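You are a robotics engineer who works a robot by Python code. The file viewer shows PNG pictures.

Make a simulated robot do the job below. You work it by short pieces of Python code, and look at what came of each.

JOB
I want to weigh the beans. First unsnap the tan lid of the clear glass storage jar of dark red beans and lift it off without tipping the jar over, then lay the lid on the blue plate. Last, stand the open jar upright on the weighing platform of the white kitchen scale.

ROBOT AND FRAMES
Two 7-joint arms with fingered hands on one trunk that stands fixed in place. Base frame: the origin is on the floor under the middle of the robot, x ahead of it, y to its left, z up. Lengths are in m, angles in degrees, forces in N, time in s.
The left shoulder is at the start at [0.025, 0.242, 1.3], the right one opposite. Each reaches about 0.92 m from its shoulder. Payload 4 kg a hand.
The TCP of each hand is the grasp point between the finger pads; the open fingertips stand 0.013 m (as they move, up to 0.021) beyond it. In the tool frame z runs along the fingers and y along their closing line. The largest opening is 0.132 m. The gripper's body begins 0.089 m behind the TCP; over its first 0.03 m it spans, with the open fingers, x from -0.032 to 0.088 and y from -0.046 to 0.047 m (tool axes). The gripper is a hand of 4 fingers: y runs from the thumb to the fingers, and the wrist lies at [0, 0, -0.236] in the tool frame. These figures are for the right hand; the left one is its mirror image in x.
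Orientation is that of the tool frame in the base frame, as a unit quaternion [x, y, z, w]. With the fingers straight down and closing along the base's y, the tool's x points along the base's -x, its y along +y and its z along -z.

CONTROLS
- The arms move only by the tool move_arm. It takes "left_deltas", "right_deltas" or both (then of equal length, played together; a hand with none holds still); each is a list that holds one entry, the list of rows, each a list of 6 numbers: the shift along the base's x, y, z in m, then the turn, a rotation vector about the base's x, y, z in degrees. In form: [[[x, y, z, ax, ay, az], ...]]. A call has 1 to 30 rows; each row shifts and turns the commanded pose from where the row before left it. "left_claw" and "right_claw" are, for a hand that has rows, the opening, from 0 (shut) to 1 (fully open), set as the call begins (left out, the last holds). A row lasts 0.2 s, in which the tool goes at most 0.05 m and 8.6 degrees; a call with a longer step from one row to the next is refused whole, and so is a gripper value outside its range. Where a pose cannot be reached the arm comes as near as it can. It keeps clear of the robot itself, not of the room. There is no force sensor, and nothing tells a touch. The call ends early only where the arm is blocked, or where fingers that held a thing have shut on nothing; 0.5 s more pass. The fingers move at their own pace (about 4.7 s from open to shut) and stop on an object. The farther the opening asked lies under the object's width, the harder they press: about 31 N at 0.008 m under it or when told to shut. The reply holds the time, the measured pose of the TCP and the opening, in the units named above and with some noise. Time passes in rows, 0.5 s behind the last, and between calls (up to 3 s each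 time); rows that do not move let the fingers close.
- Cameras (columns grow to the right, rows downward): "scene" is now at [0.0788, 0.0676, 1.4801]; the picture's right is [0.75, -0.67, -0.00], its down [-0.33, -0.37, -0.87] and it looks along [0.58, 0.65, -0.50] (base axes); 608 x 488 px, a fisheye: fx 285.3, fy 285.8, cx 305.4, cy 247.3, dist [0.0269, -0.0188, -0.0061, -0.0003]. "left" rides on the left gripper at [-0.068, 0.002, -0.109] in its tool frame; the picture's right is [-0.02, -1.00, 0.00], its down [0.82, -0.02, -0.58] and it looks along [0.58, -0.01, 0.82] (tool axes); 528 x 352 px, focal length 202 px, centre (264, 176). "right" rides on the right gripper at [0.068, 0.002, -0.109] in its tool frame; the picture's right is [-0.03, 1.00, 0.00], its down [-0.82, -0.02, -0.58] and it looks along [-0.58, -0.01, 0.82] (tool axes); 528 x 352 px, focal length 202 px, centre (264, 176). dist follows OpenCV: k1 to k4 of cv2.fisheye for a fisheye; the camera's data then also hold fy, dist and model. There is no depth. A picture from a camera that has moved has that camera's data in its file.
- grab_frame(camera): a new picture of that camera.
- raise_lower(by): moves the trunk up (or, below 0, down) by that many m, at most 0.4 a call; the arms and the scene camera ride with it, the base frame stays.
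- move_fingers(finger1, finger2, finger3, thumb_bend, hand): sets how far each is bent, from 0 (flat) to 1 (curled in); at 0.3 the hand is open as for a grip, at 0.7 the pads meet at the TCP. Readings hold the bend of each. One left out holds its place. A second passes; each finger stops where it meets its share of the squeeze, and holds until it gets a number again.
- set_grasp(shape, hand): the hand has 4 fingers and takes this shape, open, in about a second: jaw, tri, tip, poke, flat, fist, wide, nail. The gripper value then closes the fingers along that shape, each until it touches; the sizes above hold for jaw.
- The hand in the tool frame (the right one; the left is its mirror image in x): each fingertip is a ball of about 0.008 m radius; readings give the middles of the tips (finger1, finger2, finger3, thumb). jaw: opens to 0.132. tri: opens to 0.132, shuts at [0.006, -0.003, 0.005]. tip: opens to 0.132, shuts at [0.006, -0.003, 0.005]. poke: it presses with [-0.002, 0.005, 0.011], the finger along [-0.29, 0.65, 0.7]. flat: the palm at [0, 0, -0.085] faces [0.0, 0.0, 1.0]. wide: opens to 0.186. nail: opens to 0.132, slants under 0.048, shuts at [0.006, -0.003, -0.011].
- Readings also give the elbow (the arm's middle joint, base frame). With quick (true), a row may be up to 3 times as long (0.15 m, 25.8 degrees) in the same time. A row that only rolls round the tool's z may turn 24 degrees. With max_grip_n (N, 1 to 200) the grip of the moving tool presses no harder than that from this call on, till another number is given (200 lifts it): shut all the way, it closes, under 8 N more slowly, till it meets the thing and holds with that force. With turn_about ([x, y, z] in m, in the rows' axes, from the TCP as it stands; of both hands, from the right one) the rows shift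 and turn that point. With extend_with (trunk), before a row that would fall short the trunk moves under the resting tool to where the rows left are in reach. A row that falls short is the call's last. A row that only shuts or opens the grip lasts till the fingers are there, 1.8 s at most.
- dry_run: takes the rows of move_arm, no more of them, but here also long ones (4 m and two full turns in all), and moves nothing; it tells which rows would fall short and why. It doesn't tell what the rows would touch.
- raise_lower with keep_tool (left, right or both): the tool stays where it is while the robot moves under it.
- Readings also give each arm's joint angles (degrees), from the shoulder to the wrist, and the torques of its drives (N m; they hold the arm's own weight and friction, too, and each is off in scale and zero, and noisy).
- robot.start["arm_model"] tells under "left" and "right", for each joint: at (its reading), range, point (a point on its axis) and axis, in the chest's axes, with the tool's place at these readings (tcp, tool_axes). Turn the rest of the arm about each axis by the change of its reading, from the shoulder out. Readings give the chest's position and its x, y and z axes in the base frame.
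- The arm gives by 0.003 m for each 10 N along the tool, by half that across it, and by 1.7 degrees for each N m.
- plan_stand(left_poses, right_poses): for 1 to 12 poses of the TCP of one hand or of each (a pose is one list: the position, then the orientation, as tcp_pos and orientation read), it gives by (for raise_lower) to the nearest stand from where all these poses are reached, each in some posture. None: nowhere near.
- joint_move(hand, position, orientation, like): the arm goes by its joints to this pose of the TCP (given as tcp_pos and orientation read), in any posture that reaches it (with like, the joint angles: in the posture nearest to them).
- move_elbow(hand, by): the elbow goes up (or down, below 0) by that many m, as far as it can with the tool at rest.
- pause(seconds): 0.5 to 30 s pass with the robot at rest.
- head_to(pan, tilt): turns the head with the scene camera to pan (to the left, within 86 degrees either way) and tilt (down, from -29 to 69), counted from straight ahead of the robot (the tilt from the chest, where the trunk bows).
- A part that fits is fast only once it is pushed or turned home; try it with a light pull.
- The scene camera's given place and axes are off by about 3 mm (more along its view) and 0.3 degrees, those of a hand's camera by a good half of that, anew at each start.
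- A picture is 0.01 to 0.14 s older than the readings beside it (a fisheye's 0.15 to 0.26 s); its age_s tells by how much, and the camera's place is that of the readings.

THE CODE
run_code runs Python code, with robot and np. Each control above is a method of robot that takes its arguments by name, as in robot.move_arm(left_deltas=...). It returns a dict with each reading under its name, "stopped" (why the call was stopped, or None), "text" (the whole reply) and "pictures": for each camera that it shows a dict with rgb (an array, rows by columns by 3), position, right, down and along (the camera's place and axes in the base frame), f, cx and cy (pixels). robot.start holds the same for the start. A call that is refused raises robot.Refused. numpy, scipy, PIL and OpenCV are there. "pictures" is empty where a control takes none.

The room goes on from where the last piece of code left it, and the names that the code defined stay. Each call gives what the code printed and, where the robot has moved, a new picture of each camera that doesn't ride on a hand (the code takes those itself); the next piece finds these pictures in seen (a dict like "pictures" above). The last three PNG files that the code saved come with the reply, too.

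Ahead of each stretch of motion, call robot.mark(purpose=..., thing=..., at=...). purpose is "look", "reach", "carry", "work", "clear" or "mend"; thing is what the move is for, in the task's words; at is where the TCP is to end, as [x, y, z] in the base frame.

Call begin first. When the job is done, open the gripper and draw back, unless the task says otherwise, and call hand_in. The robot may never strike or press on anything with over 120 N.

Request:
begin()

```text
The code runs in /workdir/runs/start0.
time_s: 0.0
left_tcp_pos: [0.4385, 0.4827, 1.2616]
left_orientation: [0.0, 1.0, 0.0, 0.0]
left_finger_gap: 0.132
left_shape: jaw
left_bend: [0.3, 0.3, 0.3, 0.3]
left_fingertips: [[-0.0176, 0.0739, 0.0042], [0.0178, 0.0736, 0.0054], [0.0176, -0.0742, 0.0052], [-0.018, -0.0736, 0.0049]]
left_joint angles: [-13.0, 129.7, 11.8, 91.9, -51.7, 83.8, -80.9]
left_joint torques: [11.83, 12.83, 5.68, -4.13, 0.05, -0.07, 0.11]
left_elbow: [0.112, 0.5113, 1.5164]
right_tcp_pos: [0.4621, 0.0863, 1.2339]
right_orientation: [-0.001, 1.0, 0.0, -0.001]
right_finger_gap: 0.1318
right_shape: jaw
right_bend: [0.3, 0.3, 0.3, 0.3]
right_fingertips: [[0.0185, 0.0736, 0.0048], [-0.0184, 0.0738, 0.0051], [-0.0181, -0.0742, 0.0045], [0.0179, -0.0737, 0.0052]]
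right_joint angles: [94.7, -2.6, -64.8, 76.2, 87.5, -115.2, -11.0]
right_joint torques: [21.36, -1.09, 8.79, 0.99, 0.19, -0.3, -0.35]
right_elbow: [0.3735, -0.1978, 1.3339]
trunk travel left (down, up): [-0.525, 0.23]
chest position: [0.0065, 0.0, 1.2984]
chest axes: [[0.9998, 0.0004, -0.021], [-0.0004, 1.0, -0.0001], [0.021, 0.0001, 0.9998]]
head pan, tilt: [48.3, 29.9]
at 0 s; pictures: scene
```

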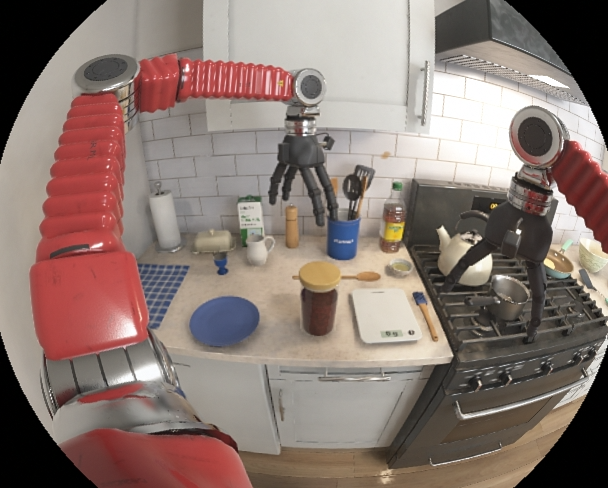

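```python
from PIL import Image
import cv2, json
print(robot.start.keys())
print(robot.start['arm_model'])
P={}
for c in ['scene','left','right']:
    r=robot.grab_frame(camera=c)
    p=r['pictures'][c]; P[c]=p
    print(c,{k:v for k,v in p.items() if k!='rgb'})
im=Image.fromarray(P['scene']['rgb']).crop((170,210,470,390)).resize((1500,900),Image.BICUBIC); im.save('s.png')
Image.fromarray(P['left']['rgb']).resize((1584,1056),Image.BICUBIC).save('l.png')
Image.fromarray(P['right']['rgb']).resize((1584,1056),Image.BICUBIC).save('r.png')
```

```text
dict_keys(['stopped', 'text', 'time_s', 'left_tcp_pos', 'left_orientation', 'left_finger_gap', 'left_shape', 'left_bend', 'left_fingertips', 'left_joint angles', 'left_joint torques', 'left_elbow', 'right_tcp_pos', 'right_orientation', 'right_finger_gap', 'right_shape', 'right_bend', 'right_fingertips', 'right_joint angles', 'right_joint torques', 'right_elbow', 'trunk travel left (down, up)', 'chest position', 'chest axes', 'head pan, tilt', 'pictures', 'arm_model'])
{'left': {'at': [-13.03, 129.74, 11.77, 91.9, -51.68, 83.78, -80.94], 'range': [[-66.0, 170.0], [-23.0, 147.0], [-147.0, 147.0], [2.0, 144.0], [-164.0, 164.0], [-115.0, 115.0], [-172.0, 172.0]], 'point': [[0.0189, 0.1703, 0.0015], [0.0189, 0.2423, 0.0015], [0.0342, 0.3239, 0.0676], [0.1002, 0.5101, 0.2198], [0.2084, 0.5174, 0.2297], [0.4268, 0.4829, 0.2103], [0.428, 0.4829, 0.1553]], 'axis': [[0.0, -1.0, -0.0001], [0.9744, 0.0, -0.2246], [-0.1436, -0.7689, -0.6231], [0.0297, 0.626, -0.7793], [-0.9839, 0.1558, 0.0876], [0.1567, 0.9876, 0.0037], [-0.0212, -0.0004, 0.9998]], 'slides': [False, False, False, False, False, False, False], 'tcp': [0.4318, 0.4829, -0.026], 'tool_axes': [[-0.9998, -0.0007, -0.0212], [-0.0007, 1.0, 0.0003], [0.0212, 0.0004, -0.9998]]}, 'right':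 {'at': [94.74, -2.59, -64.76, 76.22, 87.47, -115.2, -11.02], 'range': [[-66.0, 170.0], [-23.0, 147.0], [-147.0, 147.0], [2.0, 144.0], [-164.0, 164.0], [-115.0, 115.0], [-172.0, 172.0]], 'point': [[0.0189, -0.1705, 0.0015], [0.0189, -0.2425, 0.0015], [0.1245, -0.2377, 0.0103], [0.3686, -0.1986, 0.044], [0.416, -0.1111, 0.0882], [0.4522, 0.086, 0.1835], [0.4533, 0.086, 0.1285]], 'axis': [[0.0, -1.0, -0.0001], [0.0835, 0.0001, -0.9965], [0.9955, 0.0452, 0.0834], [-0.0563, -0.4261, 0.9029], [0.1631, 0.8883, 0.4293], [0.9816, -0.19, 0.0204], [0.0208, 0.0001, -0.9998]], 'slides': [False, False, False, False, False, False, False], 'tcp': [0.4571, 0.086, -0.0528], 'tool_axes': [[-0.9998, -0.0011, -0.0208], [-0.0011, 1.0, 0.0001], [0.0208, 0.0001, -0.9998]]}}
scene {'position': array([0.0788, 0.0676, 1.4801]), 'right': array([ 7.464e-01, -6.655e-01, -5.000e-04]), 'down': array([-0.3323, -0.3719, -0.8668]), 'along': array([ 0.5766,  0.6471, -0.4987]), 'f': 285.3, 'cx': 305.4, 'cy': 247.3, 'fy': 285.8, 'dist': array([ 0.0269, -0.0188, -0.0061, -0.0003]), 'model': 'fisheye', 'age_s': 0.167}
left {'position': array([0.5074, 0.484 , 1.3693]), 'right': array([ 2.580e-02, -9.997e-01, -5.000e-04]), 'down': array([-0.8159, -0.0214,  0.5778]), 'along': array([-0.5776, -0.0145, -0.8162]), 'f': 202.0, 'cx': 264.0, 'cy': 176.0, 'age_s': 0.036}
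right {'position': array([0.3941, 0.0879, 1.3443]), 'right': array([2.510e-02, 9.997e-01, 1.000e-04]), 'down': array([ 0.8165, -0.0205,  0.5771]), 'along': array([ 0.5769, -0.0143, -0.8167]), 'f': 202.0, 'cx': 264.0, 'cy': 176.0, 'age_s': 0.041}
at 0 s; pictures: s.png, l.png, r.png
```

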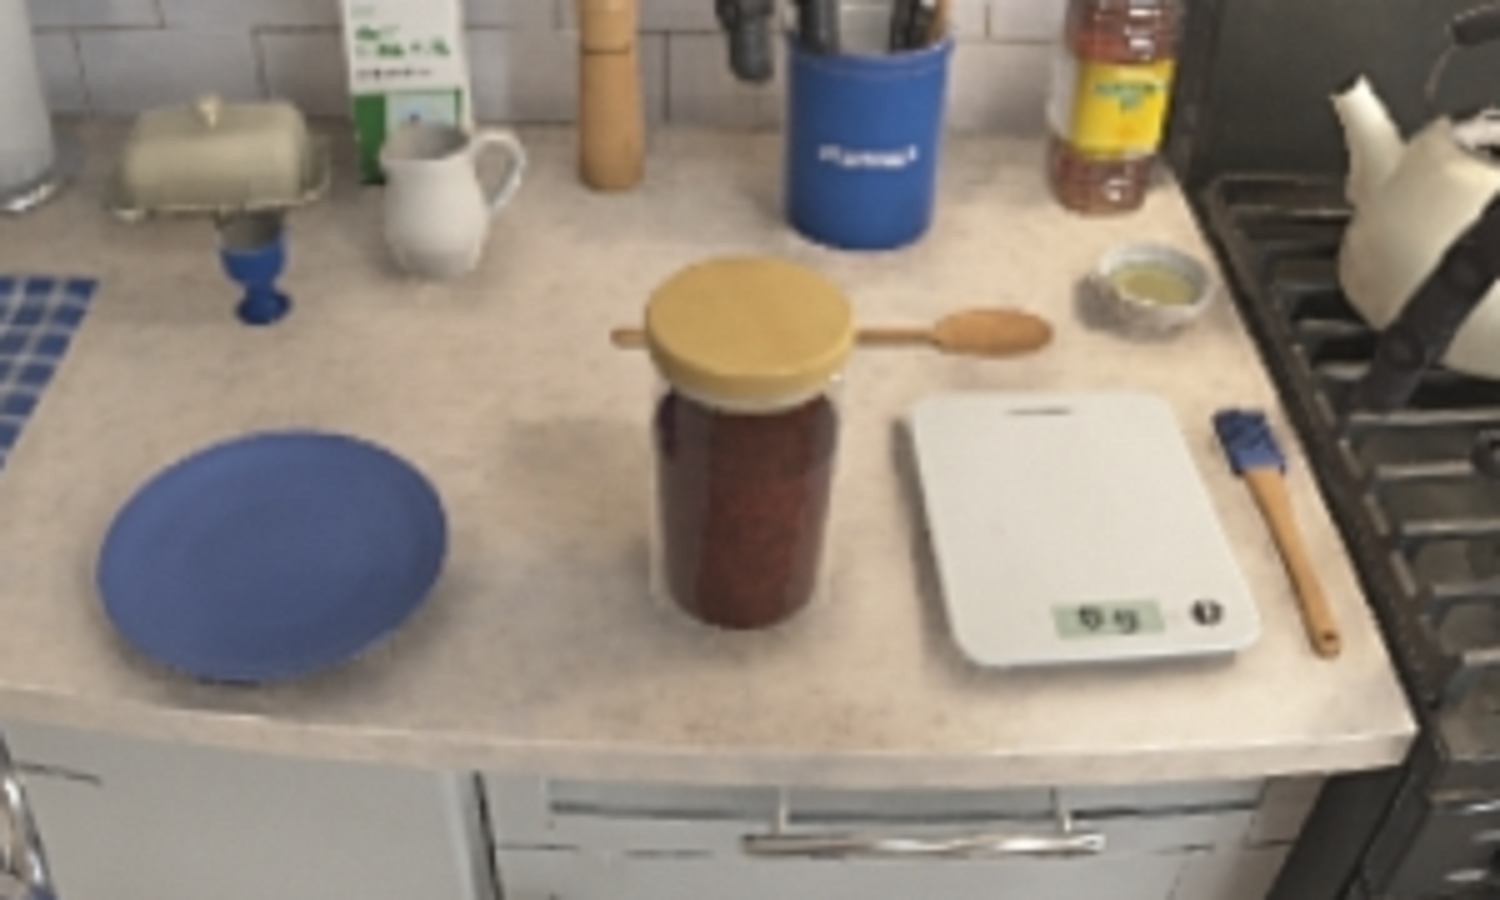

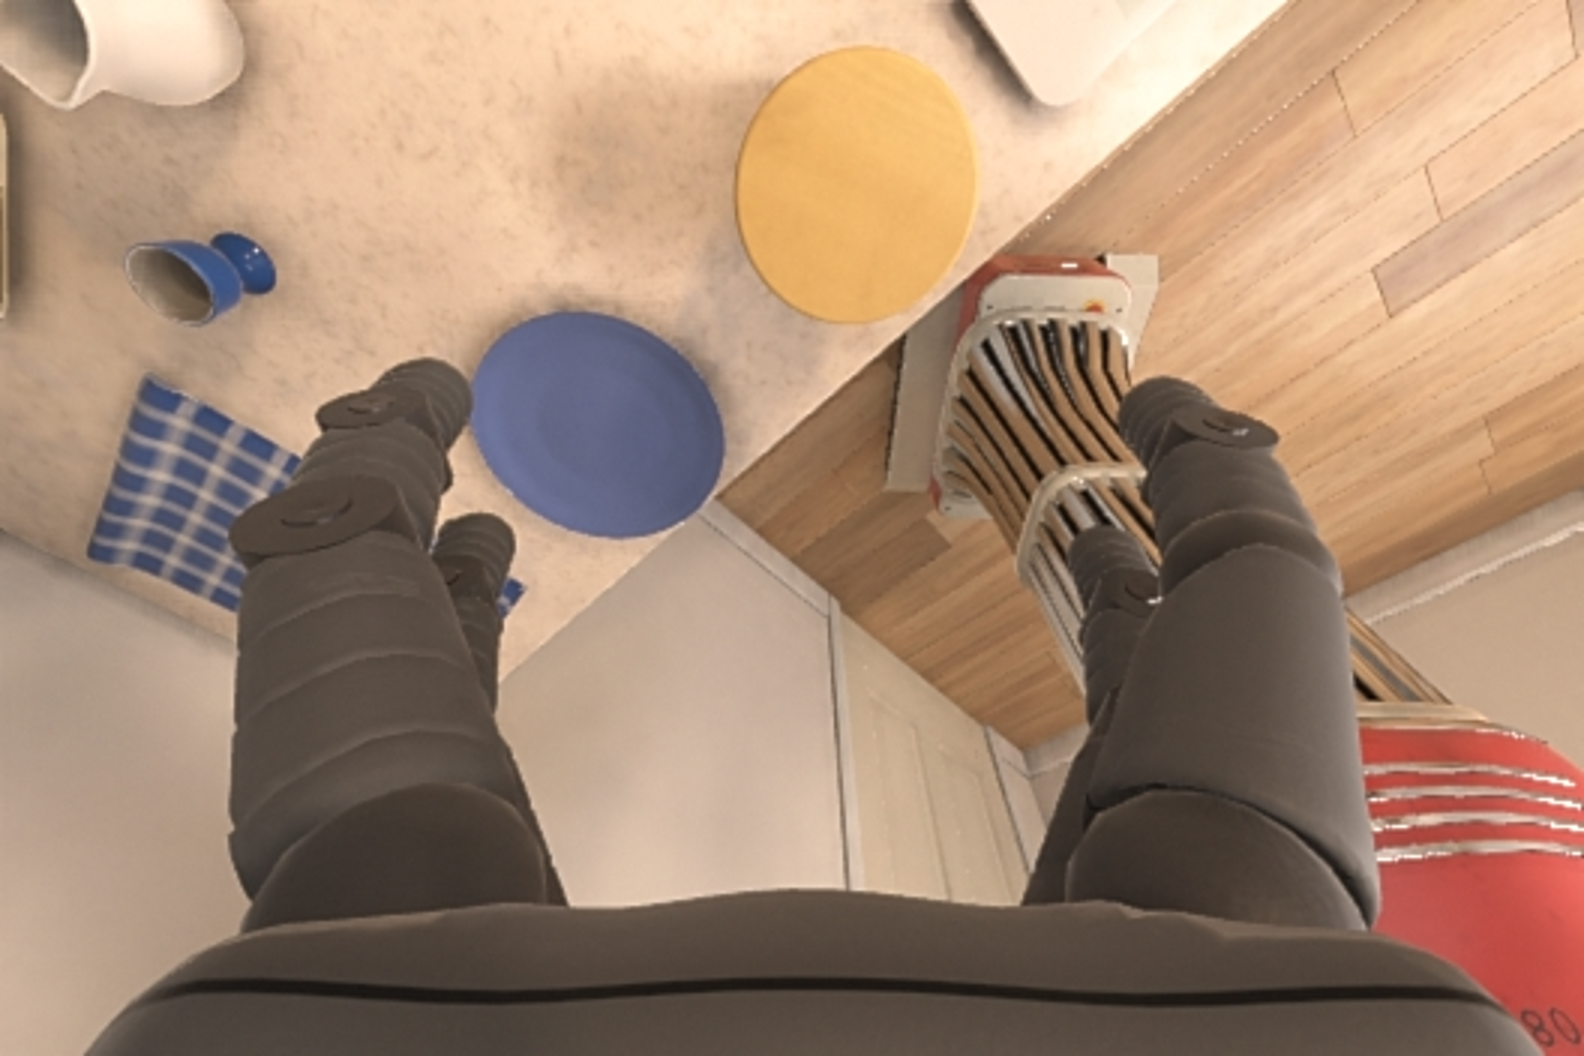

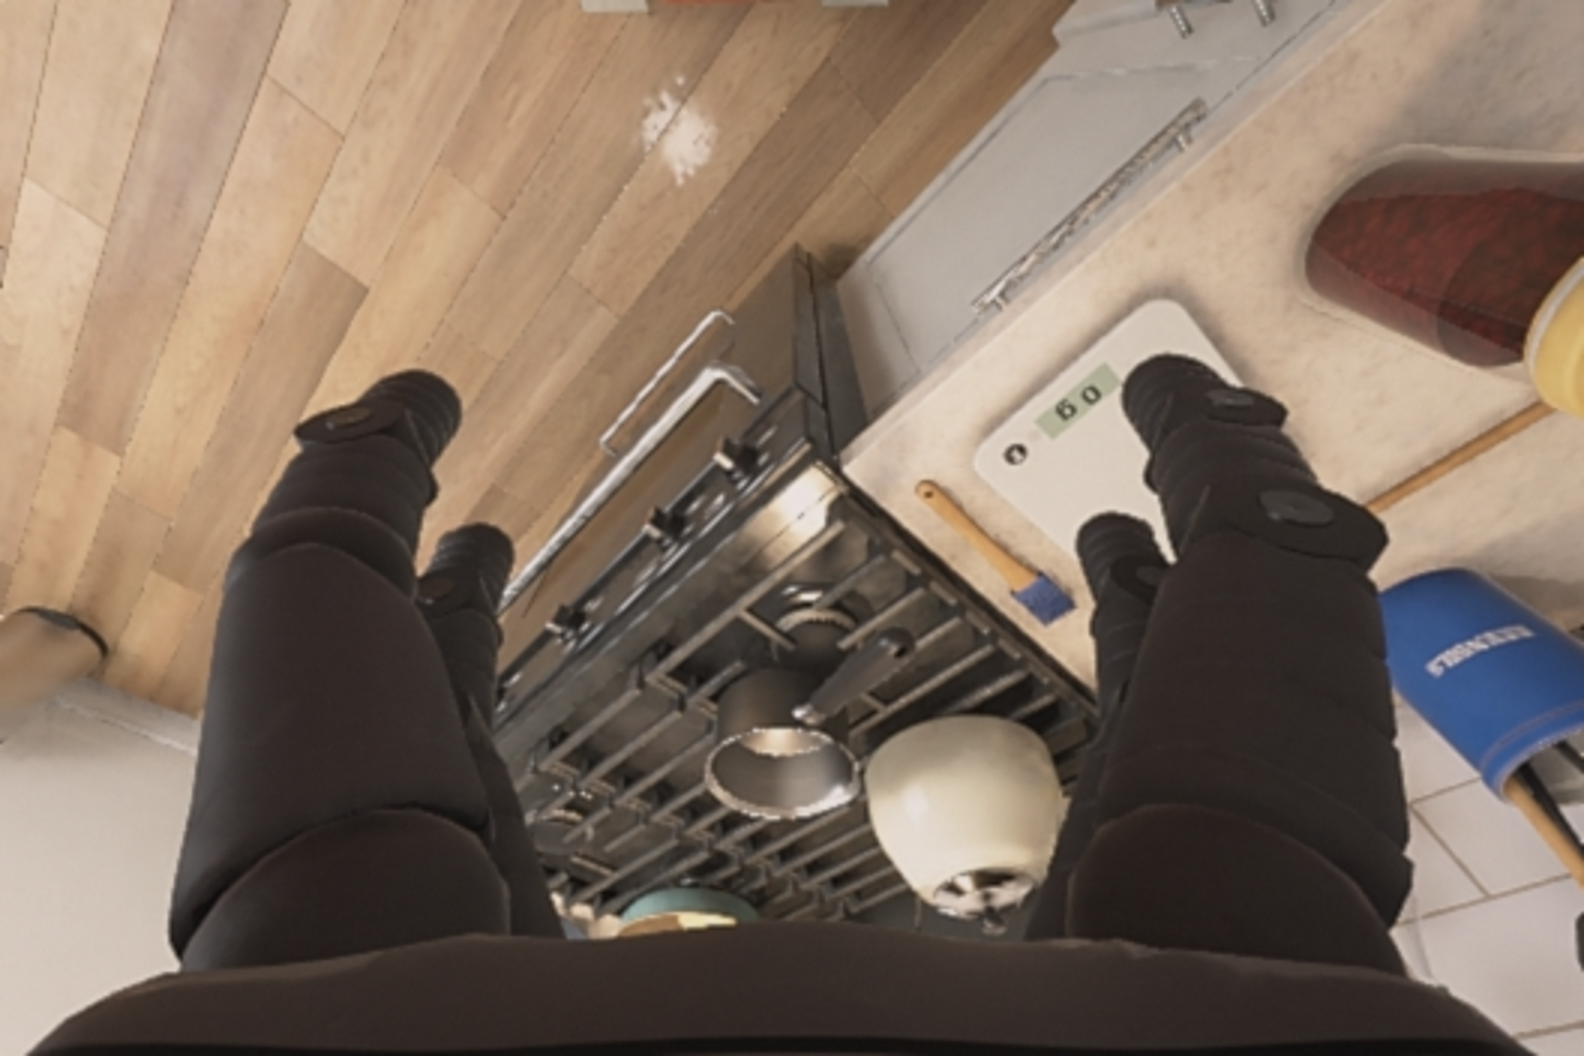

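```python
from scipy.optimize import least_squares
from scipy.spatial.transform import Rotation as Rot, Slerp
np.set_printoptions(precision=4,suppress=True)
def ray(p,u,v):
    x=(u-p['cx'])/p['f']; y=(v-p['cy'])/p.get('fy',p['f'])
    if p.get('model')=='fisheye':
        td=np.hypot(x,y); th=td; k=p['dist']
        for i in range(30):
            th=td/(1+k[0]*th**2+k[1]*th**4+k[2]*th**6+k[3]*th**8)
        s=np.sin(th)/max(td,1e-9); d=np.array([x*s,y*s,np.cos(th)])
    else: d=np.array([x,y,1.])
    w=d[0]*np.array(p['right'])+d[1]*np.array(p['down'])+d[2]*np.array(p['along'])
    return w/np.linalg.norm(w)
def proj(p,X):
    X=np.atleast_2d(X)-p['position']
    x=X@p['right'];y=X@p['down'];z=X@p['along']
    if p.get('model')=='fisheye':
        r=np.hypot(x,y); th=np.arctan2(r,z);k=p['dist']
        td=th*(1+k[0]*th**2+k[1]*th**4+k[2]*th**6+k[3]*th**8)
        return np.c_[p['cx']+p['f']*td*x/r,p['cy']+p['fy']*td*y/r]
    return np.c_[p['cx']+p['f']*x/z,p['cy']+p['f']*y/z]
def onz(p,u,v,z):
    d=ray(p,u,v); return p['position']+d*(z-p['position'][2])/d[2]
def tri(obs):
    A=np.zeros((3,3));b=np.zeros(3)
    for p,u,v in obs:
        d=ray(p,u,v);M=np.eye(3)-np.outer(d,d);A+=M;b+=M@p['position']
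    X=np.linalg.solve(A,b)
    return X,[np.round(proj(p,X)[0]-[u,v],1) for p,u,v in obs]
S=lambda u,v:(P['scene'],170+u/5-.5,210+v/5-.5)
L=lambda u,v:(P['left'],u/3-.5,v/3-.5)
R_=lambda u,v:(P['right'],u/3-.5,v/3-.5)
print('lid',tri([S(750,315),L(857,190)]))
print('button',tri([S(1207,612),R_(1015,455)]))
print('counter corner',tri([S(1415,730),R_(843,465)]))
print('brush hole',tri([S(1326,637),R_(928,490)]))
print('plate',tri([S(275,550),L(597,428)]))
print('scale corner',tri([S(965,660),L(1050,104),R_(1160,298)]))
print('towel corner',tri([S(98,279),L(148,374)]))
```

```text
lid (array([0.4767, 0.4596, 1.0901]), [array([1.1, 0. ]), array([-1.7,  1.7])])
button (array([0.6187, 0.2523, 0.9346]), [array([0.2, 0.3]), array([0.5, 0.1])])
counter corner (array([0.6244, 0.122 , 0.9333]), [array([0.5, 0.3]), array([ 0.7, -0. ])])
brush hole (array([0.6489, 0.1909, 0.9339]), [array([0.7, 0.6]), array([1.1, 0.2])])
plate (array([0.2849, 0.6396, 0.9202]), [array([0.5, 0.3]), array([-0.5,  0.5])])
scale corner (array([0.5087, 0.3305, 0.9246]), [array([0.1, 0.2]), array([-0.3,  0.7]), array([0.1, 0.6])])
towel corner (array([0.3172, 0.99  , 0.9118]), [array([0.6, 0.7]), array([-1.5,  0.9])])
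at 0 s; pictures: none, as the robot has not moved
```

```python
def avg(c,n=6):
    ps=[robot.grab_frame(camera=c)['pictures'][c] for i in range(n)]
    p=dict(ps[-1]); p['rgb']=np.mean([q['rgb'] for q in ps],0).round().astype(np.uint8)
    for k in ['position','right','down','along']: p[k]=np.mean([q[k] for q in ps],0)
    return p
for c in P: P[c]=avg(c)
P0=dict(P)
def zoom(p,box,s,name,curves=[]):
    im=np.array(Image.fromarray(p['rgb']).crop(box).resize(((box[2]-box[0])*s,(box[3]-box[1])*s),Image.BICUBIC))
    for c in curves:
        uv=(proj(p,c)+.5-np.array(box[:2]))*s
        for q in uv: 
            if np.all(np.abs(q)<1e4): cv2.circle(im,(int(q[0]),int(q[1])),2,(0,255,0),-1)
    Image.fromarray(im).save(name)
def circ(c,r,n=60):
    a=np.linspace(0,2*np.pi,n,endpoint=False); return np.array(c)+r*np.c_[np.cos(a),np.sin(a),0*a]
zoom(P['scene'],(280,250,360,345),11,'s.png')
zoom(P['right'],(408,30,528,150),9,'r.png')
zoom(P['left'],(230,0,350,120),8,'l.png')
```

```text
at 0 s; pictures: s.png, r.png, l.png
```

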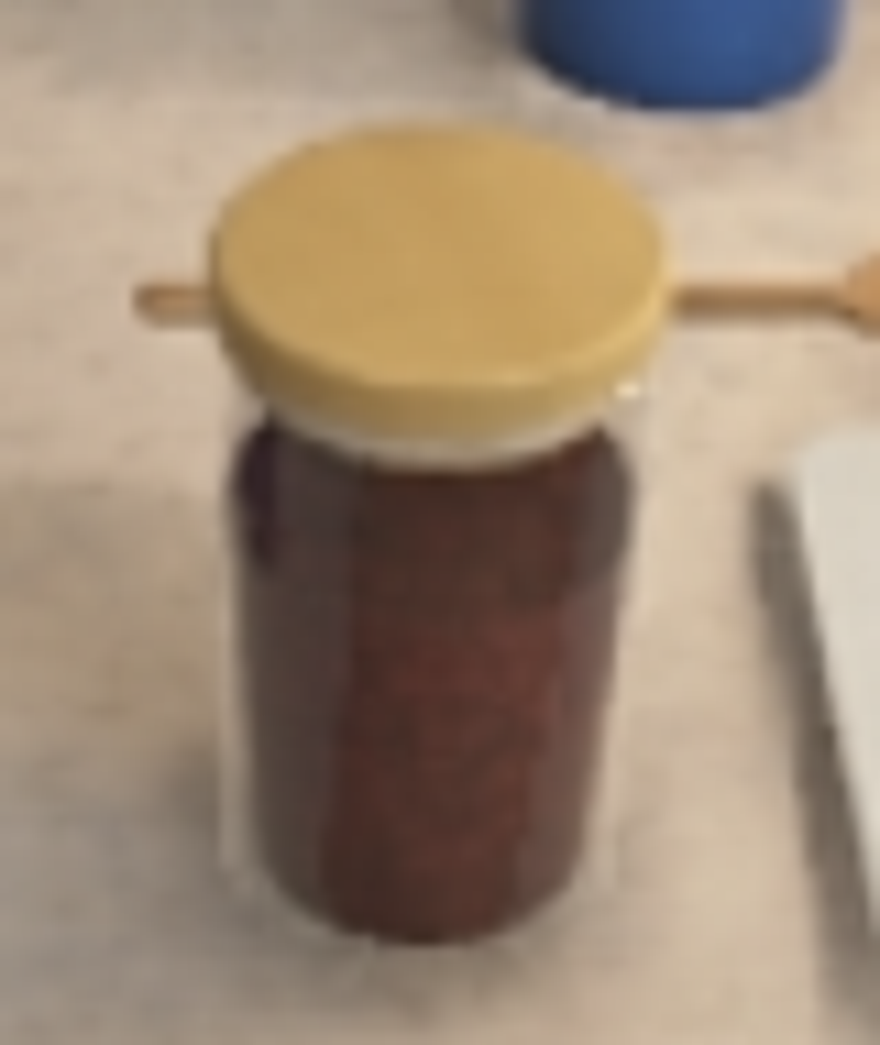

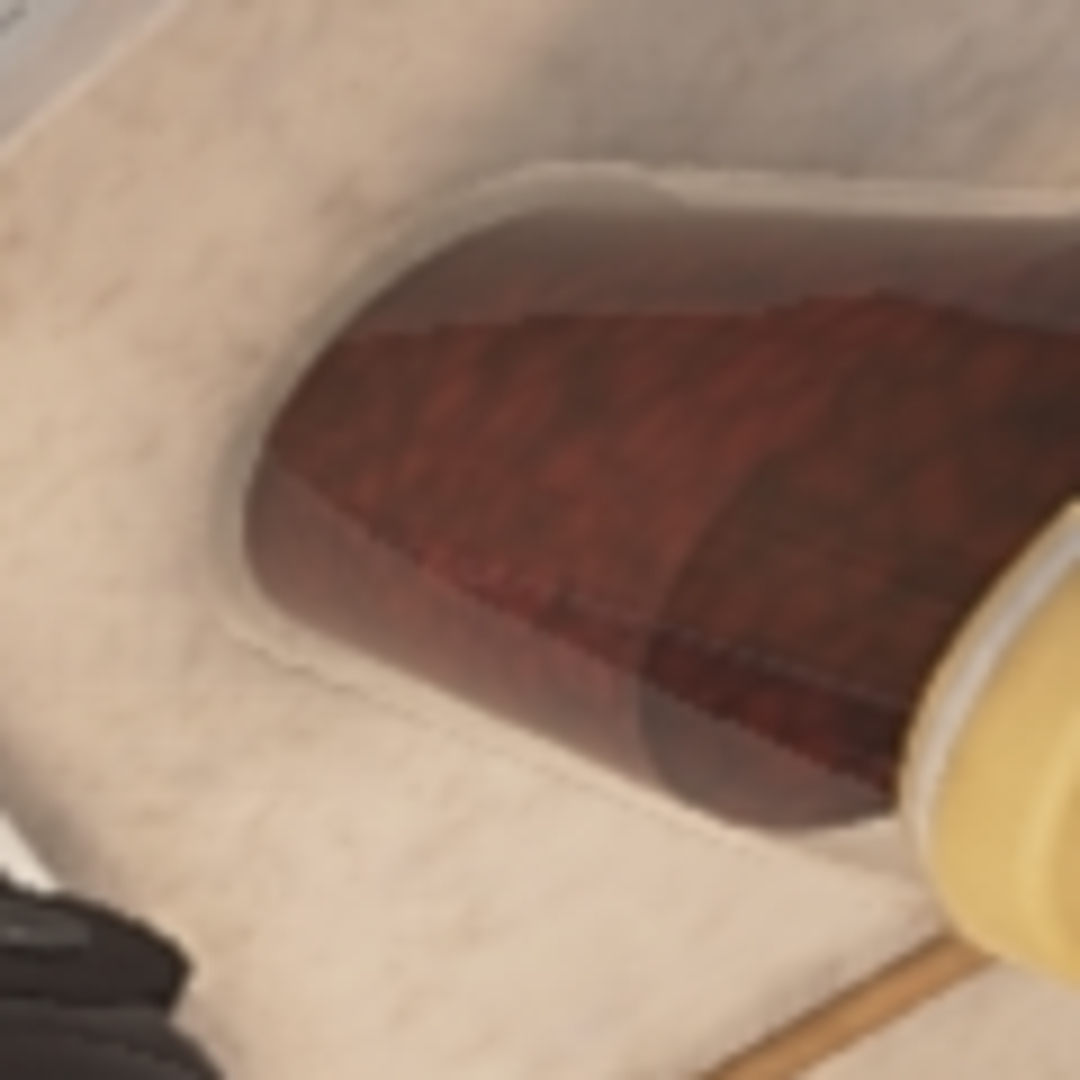

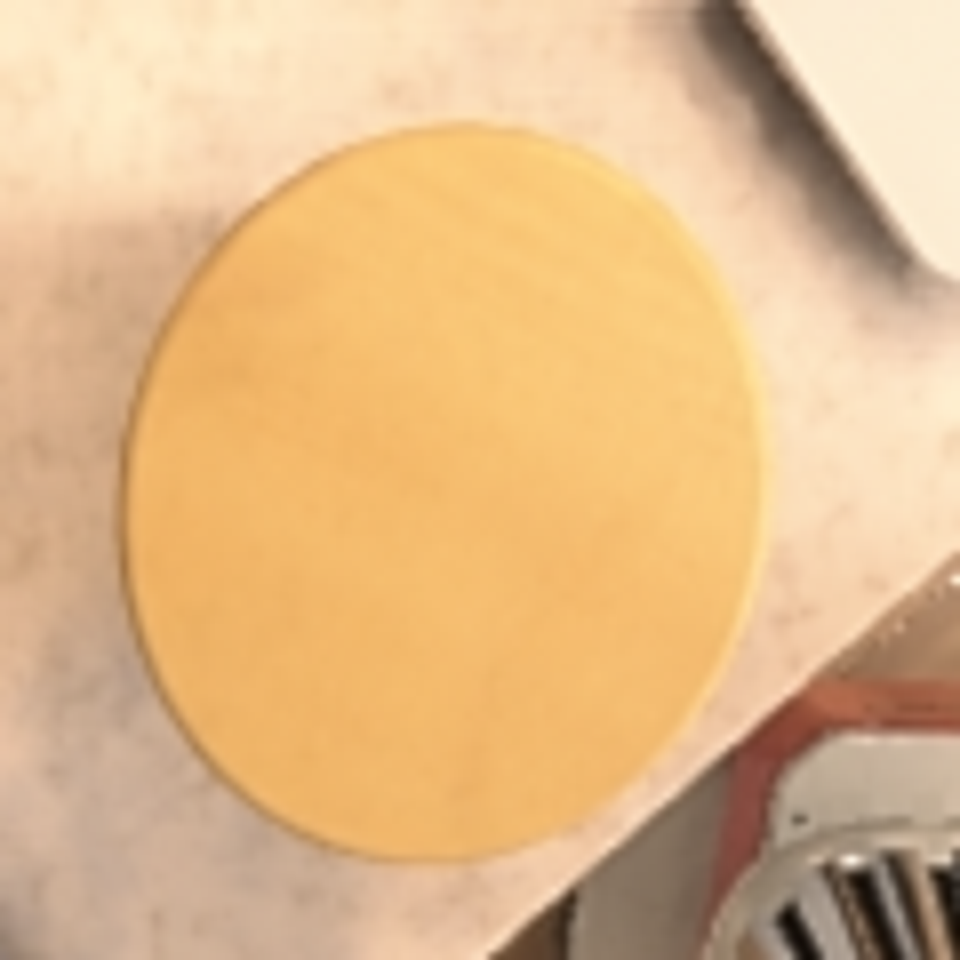

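```python
def Z(c,box,s): return lambda u,v:(P[c],box[0]+u/s-.5,box[1]+v/s-.5)
zs=Z('scene',(280,250),11);zr=Z('right',(408,30),9);zl=Z('left',(230,0),8)
pts=[zl(*q) for q in [(465,122),(300,172),(180,298),(122,510),(160,705),(280,828),(420,864),(600,812),(730,660),(772,460),(730,275),(610,160)]]+[zs(*q) for q in [(212,262),(440,120),(672,262),(450,392),(300,150),(590,160),(300,356),(590,358)]]
def res(x,pts): return [np.linalg.norm(onz(p,u,v,x[2])[:2]-x[:2])-x[3] for p,u,v in pts]
f=least_squares(res,[.477,.46,1.09,.05],args=(pts,));print(f.x,np.round(f.fun,4))
lid=f.x
c=lid[:2]
cur=[circ([*c,lid[2]],lid[3]),circ([*c,lid[2]-.018],lid[3]),circ([*c,.91],.048)]
zoom(P['scene'],(280,250,360,345),11,'s.png',cur)
zoom(P['right'],(408,30,528,150),9,'r.png',cur)
# beans bottom
pb=[zr(*q) for q in [(245,520),(275,420),(350,320),(450,240),(262,590)]]+[zs(*q) for q in [(420,944),(300,908),(540,908),(255,850),(582,850)]]
f=least_squares(res,[.477,.46,.91,.05],args=(pb,));print('beans bottom',f.x,np.round(f.fun,4))
pp=[S(*q) for q in [(97,575),(300,429),(448,535),(240,680),(160,470),(410,460),(380,635),(140,650)]]+[L(*q) for q in [(575,311),(724,440),(620,538),(475,385),(510,495),(680,355),(690,515),(510,330)]]
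f=least_squares(res,[.28,.64,.92,.1],args=(pp,));print('plate',f.x,np.round(f.fun,4)); plate=f.x
for q in [(905,397),(1160,392),(1268,648),(962,667),(1050,600),(1162,598),(1207,612)]: print(q,onz(*S(*q),.93))
for q in [(0,690),(700,760),(1415,730)]: print('edge',q,onz(*S(*q),.91))
for q in [(1280,0),(720,490),(510,675)]: print('edge',q,onz(*L(*q),.91))
for q in [(843,465),(1380,0)]: print('edge',q,onz(*R_(*q),.91))
```

```text
[0.4742 0.4585 1.0932 0.0495] [ 0.0003 -0.0001 -0.0006 -0.0014 -0.0004 -0.0008 -0.0012 -0.0003  0.0001
  0.0002  0.0014  0.0006  0.0016  0.0018 -0.0012  0.0014  0.0007 -0.0014
  0.0007 -0.0012]
beans bottom [0.4732 0.4608 0.9184 0.0418] [ 0.0002 -0.0001 -0.0004  0.0005  0.0002  0.      0.     -0.0001 -0.0002
 -0.0002]
plate [0.2815 0.6352 0.9321 0.0997] [ 0.0017  0.001  -0.0008  0.0013  0.0026  0.0005 -0.0025  0.0015  0.0012
  0.0015 -0.0027 -0.0037 -0.0009  0.0013 -0.0013 -0.0005]
(905, 397) [0.6469 0.4937 0.93  ]
(1160, 392) [0.7712 0.3816 0.93  ]
(1268, 648) [0.6242 0.2153 0.93  ]
(962, 667) [0.5001 0.3267 0.93  ]
(1050, 600) [0.5705 0.3234 0.93  ]
(1162, 598) [0.6152 0.2794 0.93  ]
(1207, 612) [0.6238 0.2549 0.93  ]
edge (0, 690) [0.1094 0.649  0.91  ]
edge (700, 760) [0.3748 0.385  0.91  ]
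edge (1415, 730) [0.6476 0.1259 0.91  ]
edge (1280, 0) [0.5616 0.2065 0.91  ]
edge (720, 490) [0.2236 0.5422 0.91  ]
edge (510, 675) [-0.0254  0.7879  0.91  ]
edge (843, 465) [0.6375 0.1223 0.91  ]
edge (1380, 0) [0.3572 0.4072 0.91  ]
at 0 s; pictures: s.png, r.png
```

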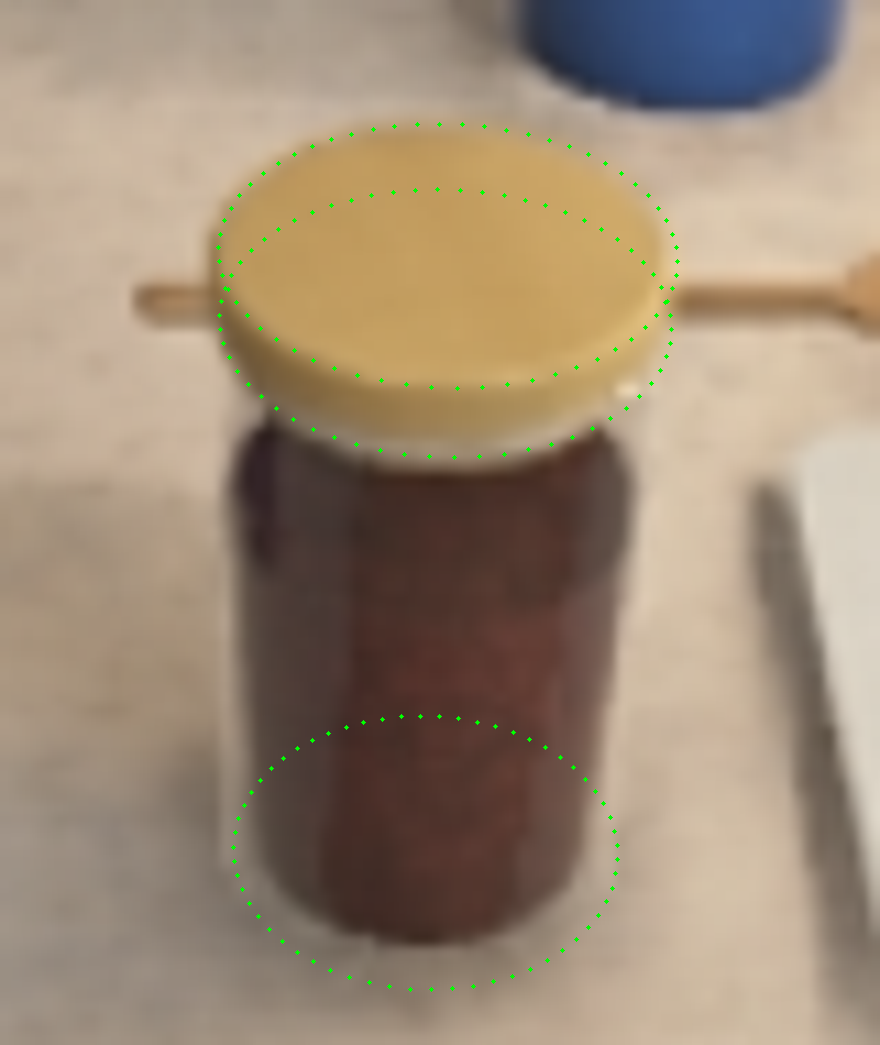

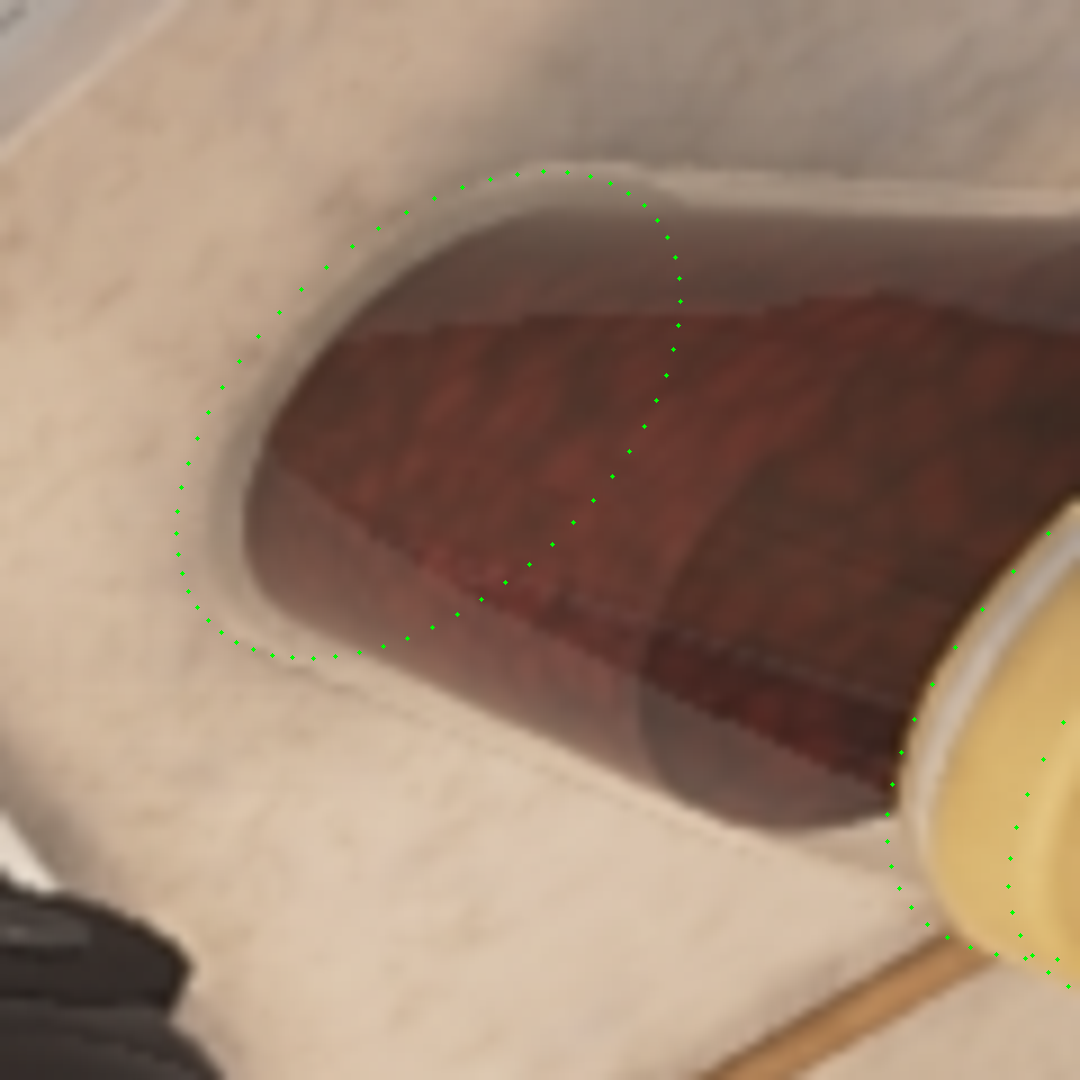

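```python
J=np.array([.474,.4595])
def Rside(h,p=0):
    h=np.radians(h);p=np.radians(p)
    z=np.array([np.cos(h)*np.cos(p),np.sin(h)*np.cos(p),-np.sin(p)])
    y=np.array([np.sin(h),-np.cos(h),0]); x=np.cross(y,z)
    return Rot.from_matrix(np.c_[x,y,z])
def Rdown(yaw): return Rot.from_euler('z',yaw,degrees=True)*Rot.from_quat([0,1,0,0])
def pose(p,R): return [float(v) for v in list(p)+list(R.as_quat())]
hd=lambda h:np.array([np.cos(np.radians(h)),np.sin(np.radians(h)),0])
SC=np.array([.649,.369])
for h1,h2,pt in [(60,48,0),(65,50,0),(60,48,5)]:
    rp=[pose(np.r_[J,1.01]+.01*hd(h1),Rside(h1,pt)),pose(np.r_[J,1.01]-.1*hd(h1),Rside(h1,pt)),pose(np.r_[SC,1.025]+.01*hd(h2),Rside(h2,pt)),pose(np.r_[SC,1.06]+.01*hd(h2),Rside(h2,pt))]
    lp=[pose([*J,1.09],Rdown(60)),pose([*J,1.16],Rdown(60)),pose([.2815,.635,.945],Rdown(60))]
    r=robot.plan_stand(left_poses=lp,right_poses=rp);print(r['text'])
```

```text
by: None
by: None
by: None
at 0 s; pictures: scene
```

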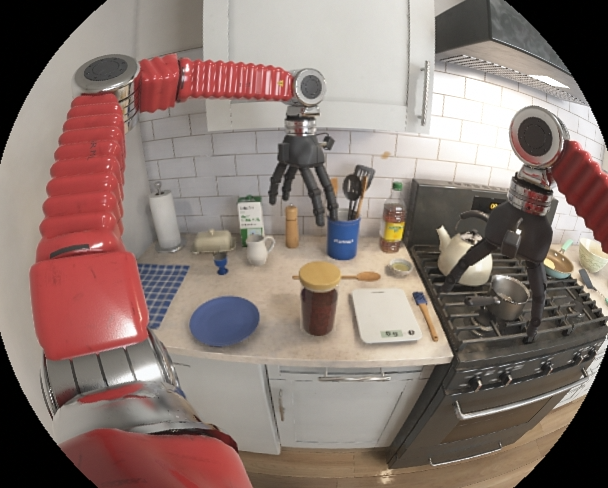

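```python
for p in lp: print('L',robot.plan_stand(left_poses=[p])['text'])
for h in [45,55,65,75,85]:
  for pt in [0,15]:
    print(h,pt,'jar',robot.plan_stand(right_poses=[pose(np.r_[J,1.01]+.005*hd(h),Rside(h,pt))])['text'],
      'pre',robot.plan_stand(right_poses=[pose(np.r_[J,1.01]-.08*hd(h),Rside(h,pt))])['text'],
      'scale',robot.plan_stand(right_poses=[pose(np.r_[SC,1.03]+.005*hd(h),Rside(h,pt))])['text'])
```

```text
L by: 0.0
L by: 0.0
L by: 0.0
45 0 jar by: None pre by: None scale by: -0.4
45 15 jar by: None pre by: None scale by: -0.2
55 0 jar by: None pre by: -0.2 scale by: -0.5
55 15 jar by: None pre by: -0.2 scale by: -0.3
65 0 jar by: -0.5 pre by: -0.1 scale by: -0.4
65 15 jar by: None pre by: -0.1 scale by: -0.3
75 0 jar by: -0.5 pre by: -0.3 scale by: -0.4
75 15 jar by: None pre by: -0.2 scale by: None
85 0 jar by: -0.3 pre by: -0.3 scale by: None
85 15 jar by: None pre by: -0.3 scale by: None
at 0 s; pictures: scene
```

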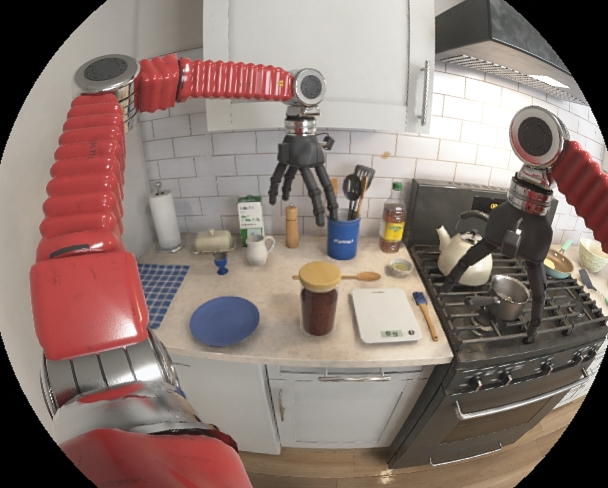

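```python
AM=robot.start['arm_model']
C0=np.array(robot.start['chest position']); CA=np.array(robot.start['chest axes']).T
def fk(side,q,C=C0,A=CA):
    m=AM[side]; R=np.eye(3); t=np.zeros(3); pts=[]
    for i in range(7):
        p=np.array(m['point'][i]); a=np.array(m['axis'][i]); a=a/np.linalg.norm(a)
        pts.append(R@p+t)
        Ri=Rot.from_rotvec(a*np.radians(q[i]-m['at'][i])).as_matrix()
        t=t+R@(p-Ri@p); R=R@Ri
    return C+A@(R@np.array(m['tcp'])+t), A@R@np.array(m['tool_axes']).T, [C+A@p for p in pts]
def ik(side,p,R,q0,C=C0,A=CA,mg=1,w=1e-5):
    rg=np.array(AM[side]['range']); lo=rg[:,0]+mg; hi=rg[:,1]-mg
    q0=np.clip(q0,lo+.01,hi-.01)
    def f(q):
        a,b,_=fk(side,q,C,A); return np.r_[a-p,.2*(Rot.from_matrix(b)*R.inv()).as_rotvec(),w*(q-q0)]
    s=least_squares(f,q0,bounds=(lo,hi),max_nfev=60); return s.x,np.linalg.norm(s.fun[:6])
for dz in [0,-.1,-.2,-.3]:
  for h in [70,80,90]:
    best=None
    for q0 in ([60,-20,-80,60,0,0,90],[60,-20,-80,60,90,0,-90]):
        q,e=ik('right',np.r_[J,1.02]-.005*hd(h),Rside(h),np.array(q0,float),C0+[0,0,dz])
        if best is None or e<best[1]: best=(q,e)
    print(dz,h,best[0].round(0),round(best[1],4),fk('right',best[0],C0+[0,0,dz])[2][3])
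for h in [70,75,80,85,90,95]:
    print(h,[ (d,robot.plan_stand(right_poses=[pose(np.r_[J,1.02]+d*hd(h),Rside(h))])['text']) for d in [-.01,-.005,0,.005]])
```

```text
0 70 [ 54. -22. -90.  49.  80.  11.  65.] 0.017 [ 0.2786 -0.0812  1.1099]
0 80 [ 57. -22. -90.  44.  21.  14. 126.] 0.0214 [ 0.287  -0.0812  1.1216]
0 90 [ 59. -22. -90.  41.   0.  23. 148.] 0.0333 [ 0.294  -0.0812  1.1323]
-0.1 70 [ 61. -22. -84.  58. 140.   8.   7.] 0.0001 [ 0.3001 -0.0814  1.0424]
-0.1 80 [ 67. -22. -90.  51.  26.   9. 131.] 0.0012 [ 0.3149 -0.0812  1.0719]
-0.1 90 [ 69. -22. -90.  45.   0.  21. 158.] 0.0131 [ 0.3192 -0.0812  1.0821]
-0.2 70 [ 66. -22. -74.  66.  13. -16. 133.] 0.0 [ 0.3152 -0.0823  0.9711]
-0.2 80 [ 78. -20. -87.  59. 163.  -1.   2.] 0.0 [ 0.3391 -0.0924  1.0275]
-0.2 90 [ 81. -22. -90.  49.   0.  19. 170.] 0.0021 [ 0.337  -0.0812  1.0448]
-0.3 70 [ 80. -22. -74.  67.  24. -21. 136.] 0.0 [ 0.338  -0.0824  0.9472]
-0.3 80 [ 79. -22. -70.  61.  75. -16.  83.] 0.0 [ 0.3379 -0.083   0.9448]
-0.3 90 [ 90. -22. -84.  50. 163. -19.  13.] 0.0003 [ 0.3419 -0.0814  0.9985]
70 [(-0.01, 'by: -0.5'), (-0.005, 'by: -0.5'), (0, 'by: -0.5'), (0.005, 'by: -0.5')]
75 [(-0.01, 'by: -0.2'), (-0.005, 'by: -0.5'), (0, 'by: -0.5'), (0.005, 'by: -0.5')]
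80 [(-0.01, 'by: -0.2'), (-0.005, 'by: -0.2'), (0, 'by: -0.2'), (0.005, 'by: -0.2')]
85 [(-0.01, 'by: -0.3'), (-0.005, 'by: -0.3'), (0, 'by: -0.3'), (0.005, 'by: -0.5')]
90 [(-0.01, 'by: -0.3'), (-0.005, 'by: None'), (0, 'by: None'), (0.005, 'by: None')]
95 [(-0.01, 'by: None'), (-0.005, 'by: None'), (0, 'by: None'), (0.005, 'by: None')]
at 0 s; pictures: scene
```

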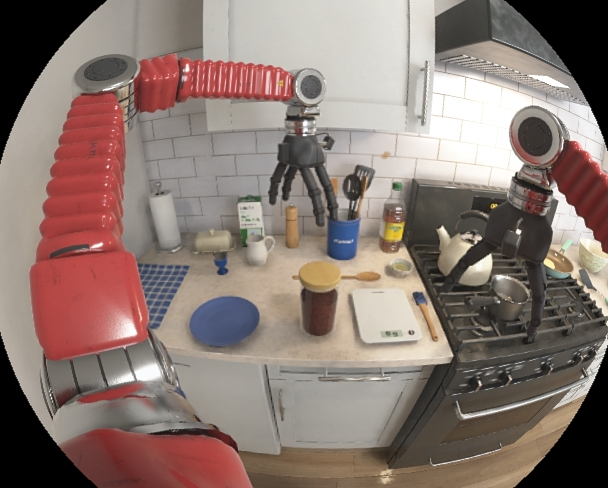

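```python
g=pose(np.r_[J,1.02]+.003*hd(80),Rside(80))
for yaw in [0,40,60,80]:
    lp=[pose([*J,1.09],Rdown(yaw)),pose([*J,1.14],Rdown(yaw)),pose([.2815,.635,.945],Rdown(yaw))]
    print(yaw,robot.plan_stand(left_poses=lp,right_poses=[g])['text'])
for h in [40,45,50,55,60,65,70]:
    print(h,[robot.plan_stand(right_poses=[g,pose(np.r_[s,1.04]+.003*hd(h),Rside(h)),pose(np.r_[s,1.07]+.003*hd(h),Rside(h))])['text'] for s in [SC,[.636,.354]]], ik('right',np.r_[SC,1.04],Rside(h),np.array([78,-20,-87,59,80,0,80.]),C0+[0,0,-.2]))
for z in [1.0,1.01,1.02,1.03]:
    print(z,[ (h,[robot.plan_stand(right_poses=[pose(np.r_[J,z]+d*hd(h),Rside(h))])['by'] for d in [0,.005,.01]]) for h in [76,78,80,82]])
```

```text
0 by: -0.2
40 by: -0.2
60 by: -0.2
80 by: -0.2
40 ['by: None', 'by: None'] (array([ 76.4643, -22.    , -78.0463,  51.0337, -13.89  , -30.9985,
       171.    ]), np.float64(0.00036181231840527706))
45 ['by: -0.2', 'by: -0.2'] (array([ 70.3911, -21.9624, -66.482 ,  51.3459,  -9.7862, -23.2591,
       152.734 ]), np.float64(2.227228982743971e-05))
50 ['by: None', 'by: -0.2'] (array([ 67.796 , -21.9975, -59.8119,  50.6135,   4.9206, -17.2338,
       131.2725]), np.float64(2.1193805701010732e-05))
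55 ['by: None', 'by: None'] (array([ 67.2117, -21.9908, -55.7482,  48.6402,  31.7232, -13.6727,
       101.4677]), np.float64(1.330529254751351e-05))
60 ['by: None', 'by: None'] (array([ 75.2351, -18.4296, -70.2435,  45.2779,  66.1719,  -6.0918,
        85.5693]), np.float64(9.848739316497997e-06))
65 ['by: -0.5', 'by: -0.5'] (array([ 71.3509, -21.5705, -56.0771,  40.1498, 100.3667, -15.915 ,
        36.8304]), np.float64(1.606392496703818e-05))
70 ['by: -0.5', 'by: -0.5'] (array([ 76.273 , -21.9845, -62.6999,  32.1976, 132.8029, -21.1472,
        12.8466]), np.float64(5.1167392760012725e-05))
1.0 [(76, [-0.5, -0.5, -0.5]), (78, [-0.5, -0.5, -0.5]), (80, [-0.5, -0.5, -0.5]), (82, [-0.5, -0.5, -0.5])]
1.01 [(76, [-0.5, -0.5, -0.5]), (78, [-0.5, -0.5, -0.5]), (80, [-0.5, -0.5, -0.5]), (82, [-0.5, -0.5, -0.5])]
1.02 [(76, [-0.5, -0.5, -0.5]), (78, [-0.2, -0.5, -0.5]), (80, [-0.2, -0.2, -0.5]), (82, [-0.2, -0.2, -0.5])]
1.03 [(76, [-0.5, -0.5, -0.5]), (78, [-0.2, -0.5, -0.5]), (80, [-0.2, -0.2, -0.5]), (82, [-0.2, -0.2, -0.5])]
at 0 s; pictures: scene
```

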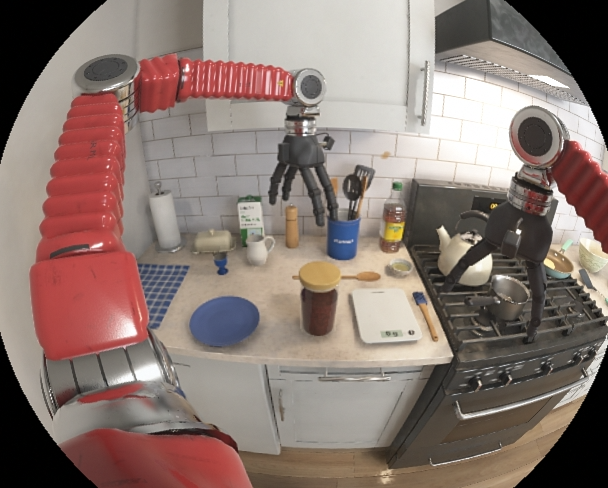

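```python
last=robot.start
def cur(side,r=None):
    r=r or last
    return np.array(r[side+'_tcp_pos']),Rot.from_quat(r[side+'_orientation'])
def rows_from(poses,p0,R0):
    out=[]
    for p,R in poses:
        out.append([float(v) for v in np.r_[p-p0,(R*R0.inv()).as_rotvec(degrees=True)]]); p0,R0=p,R
    return out
def line(p0,R0,p1,R1,n,ease=True,arc=np.zeros(3)):
    rv=(R1*R0.inv()).as_rotvec(); out=[]
    for i in range(1,n+1):
        t=i/n; s=(0.5*t+0.5*(3*t*t-2*t**3)) if ease else t
        out.append((p0+(np.array(p1)-p0)*s+np.array(arc)*4*s*(1-s),Rot.from_rotvec(rv*s)*R0))
    return out
p0,R0=cur('right')
for dz in [.2,.25,.3]:
  for h in [75,82]:
    pre=np.r_[J,1.02+dz]-.1*hd(h)
    ps=line(p0,R0,pre,Rside(h),20)+line(pre,Rside(h),pre+.125*hd(h),Rside(h),10,False)
    print(dz,h,robot.dry_run(right_deltas=[rows_from(ps,p0,R0)])['text'])
```

```text
0.2 75 right hand would fall short: row 28, 29, 30 (row 28: the arm would meet the robot's body; short by 0.005 m and 0.0 degrees; no clear posture reaches the last pose from here; with extend_with the robot looks for a place from which the rows are in reach)
right fingertips at the last pose, as now bent (base frame): [[0.553, 0.469, 1.24], [0.553, 0.469, 1.204], [0.41, 0.507, 1.204], [0.41, 0.508, 1.24]]
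0.2 82 right hand would fall short: row 28, 29, 30 (row 28: the arm would meet the robot's body; short by 0.005 m and 0.0 degrees; no clear posture reaches the last pose from here; with extend_with the robot looks for a place from which the rows are in reach)
right fingertips at the last pose, as now bent (base frame): [[0.551, 0.479, 1.24], [0.551, 0.479, 1.204], [0.405, 0.499, 1.204], [0.405, 0.499, 1.24]]
0.25 75 right hand would fall short: row 29, 30 (row 29: the arm would meet the robot's body; short by 0.013 m and 0.0 degrees; no clear posture reaches the last pose from here; with extend_with the robot looks for a place from which the rows are in reach)
right fingertips at the last pose, as now bent (base frame): [[0.553, 0.469, 1.29], [0.553, 0.469, 1.254], [0.41, 0.507, 1.254], [0.41, 0.508, 1.29]]
0.25 82 right hand would fall short: row 28, 29, 30 (row 28: the arm would meet the robot's body; short by 0.004 m and 0.0 degrees; no clear posture reaches the last pose from here; with extend_with the robot looks for a place from which the rows are in reach)
right fingertips at the last pose, as now bent (base frame): [[0.551, 0.479, 1.29], [0.551, 0.479, 1.254], [0.405, 0.499, 1.254], [0.405, 0.499, 1.29]]
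0.3 75 right hand would fall short: row 28, 29, 30 (row 28: the arm would meet the robot's body; short by 0.006 m and 0.0 degrees; no clear posture reaches the last pose from here; with extend_with the robot looks for a place from which the rows are in reach)
right fingertips at the last pose, as now bent (base frame): [[0.553, 0.469, 1.34], [0.553, 0.469, 1.304], [0.41, 0.507, 1.304], [0.41, 0.508, 1.34]]
0.3 82 right hand would fall short: row 29, 30 (row 29: the arm would meet the robot's body; short by 0.013 m and 0.0 degrees; no clear posture reaches the last pose from here; with extend_with the robot looks for a place from which the rows are in reach)
right fingertips at the last pose, as now bent (base frame): [[0.551, 0.479, 1.34], [0.551, 0.479, 1.304], [0.405, 0.499, 1.304], [0.405, 0.499, 1.34]]
at 0 s; pictures: scene
```

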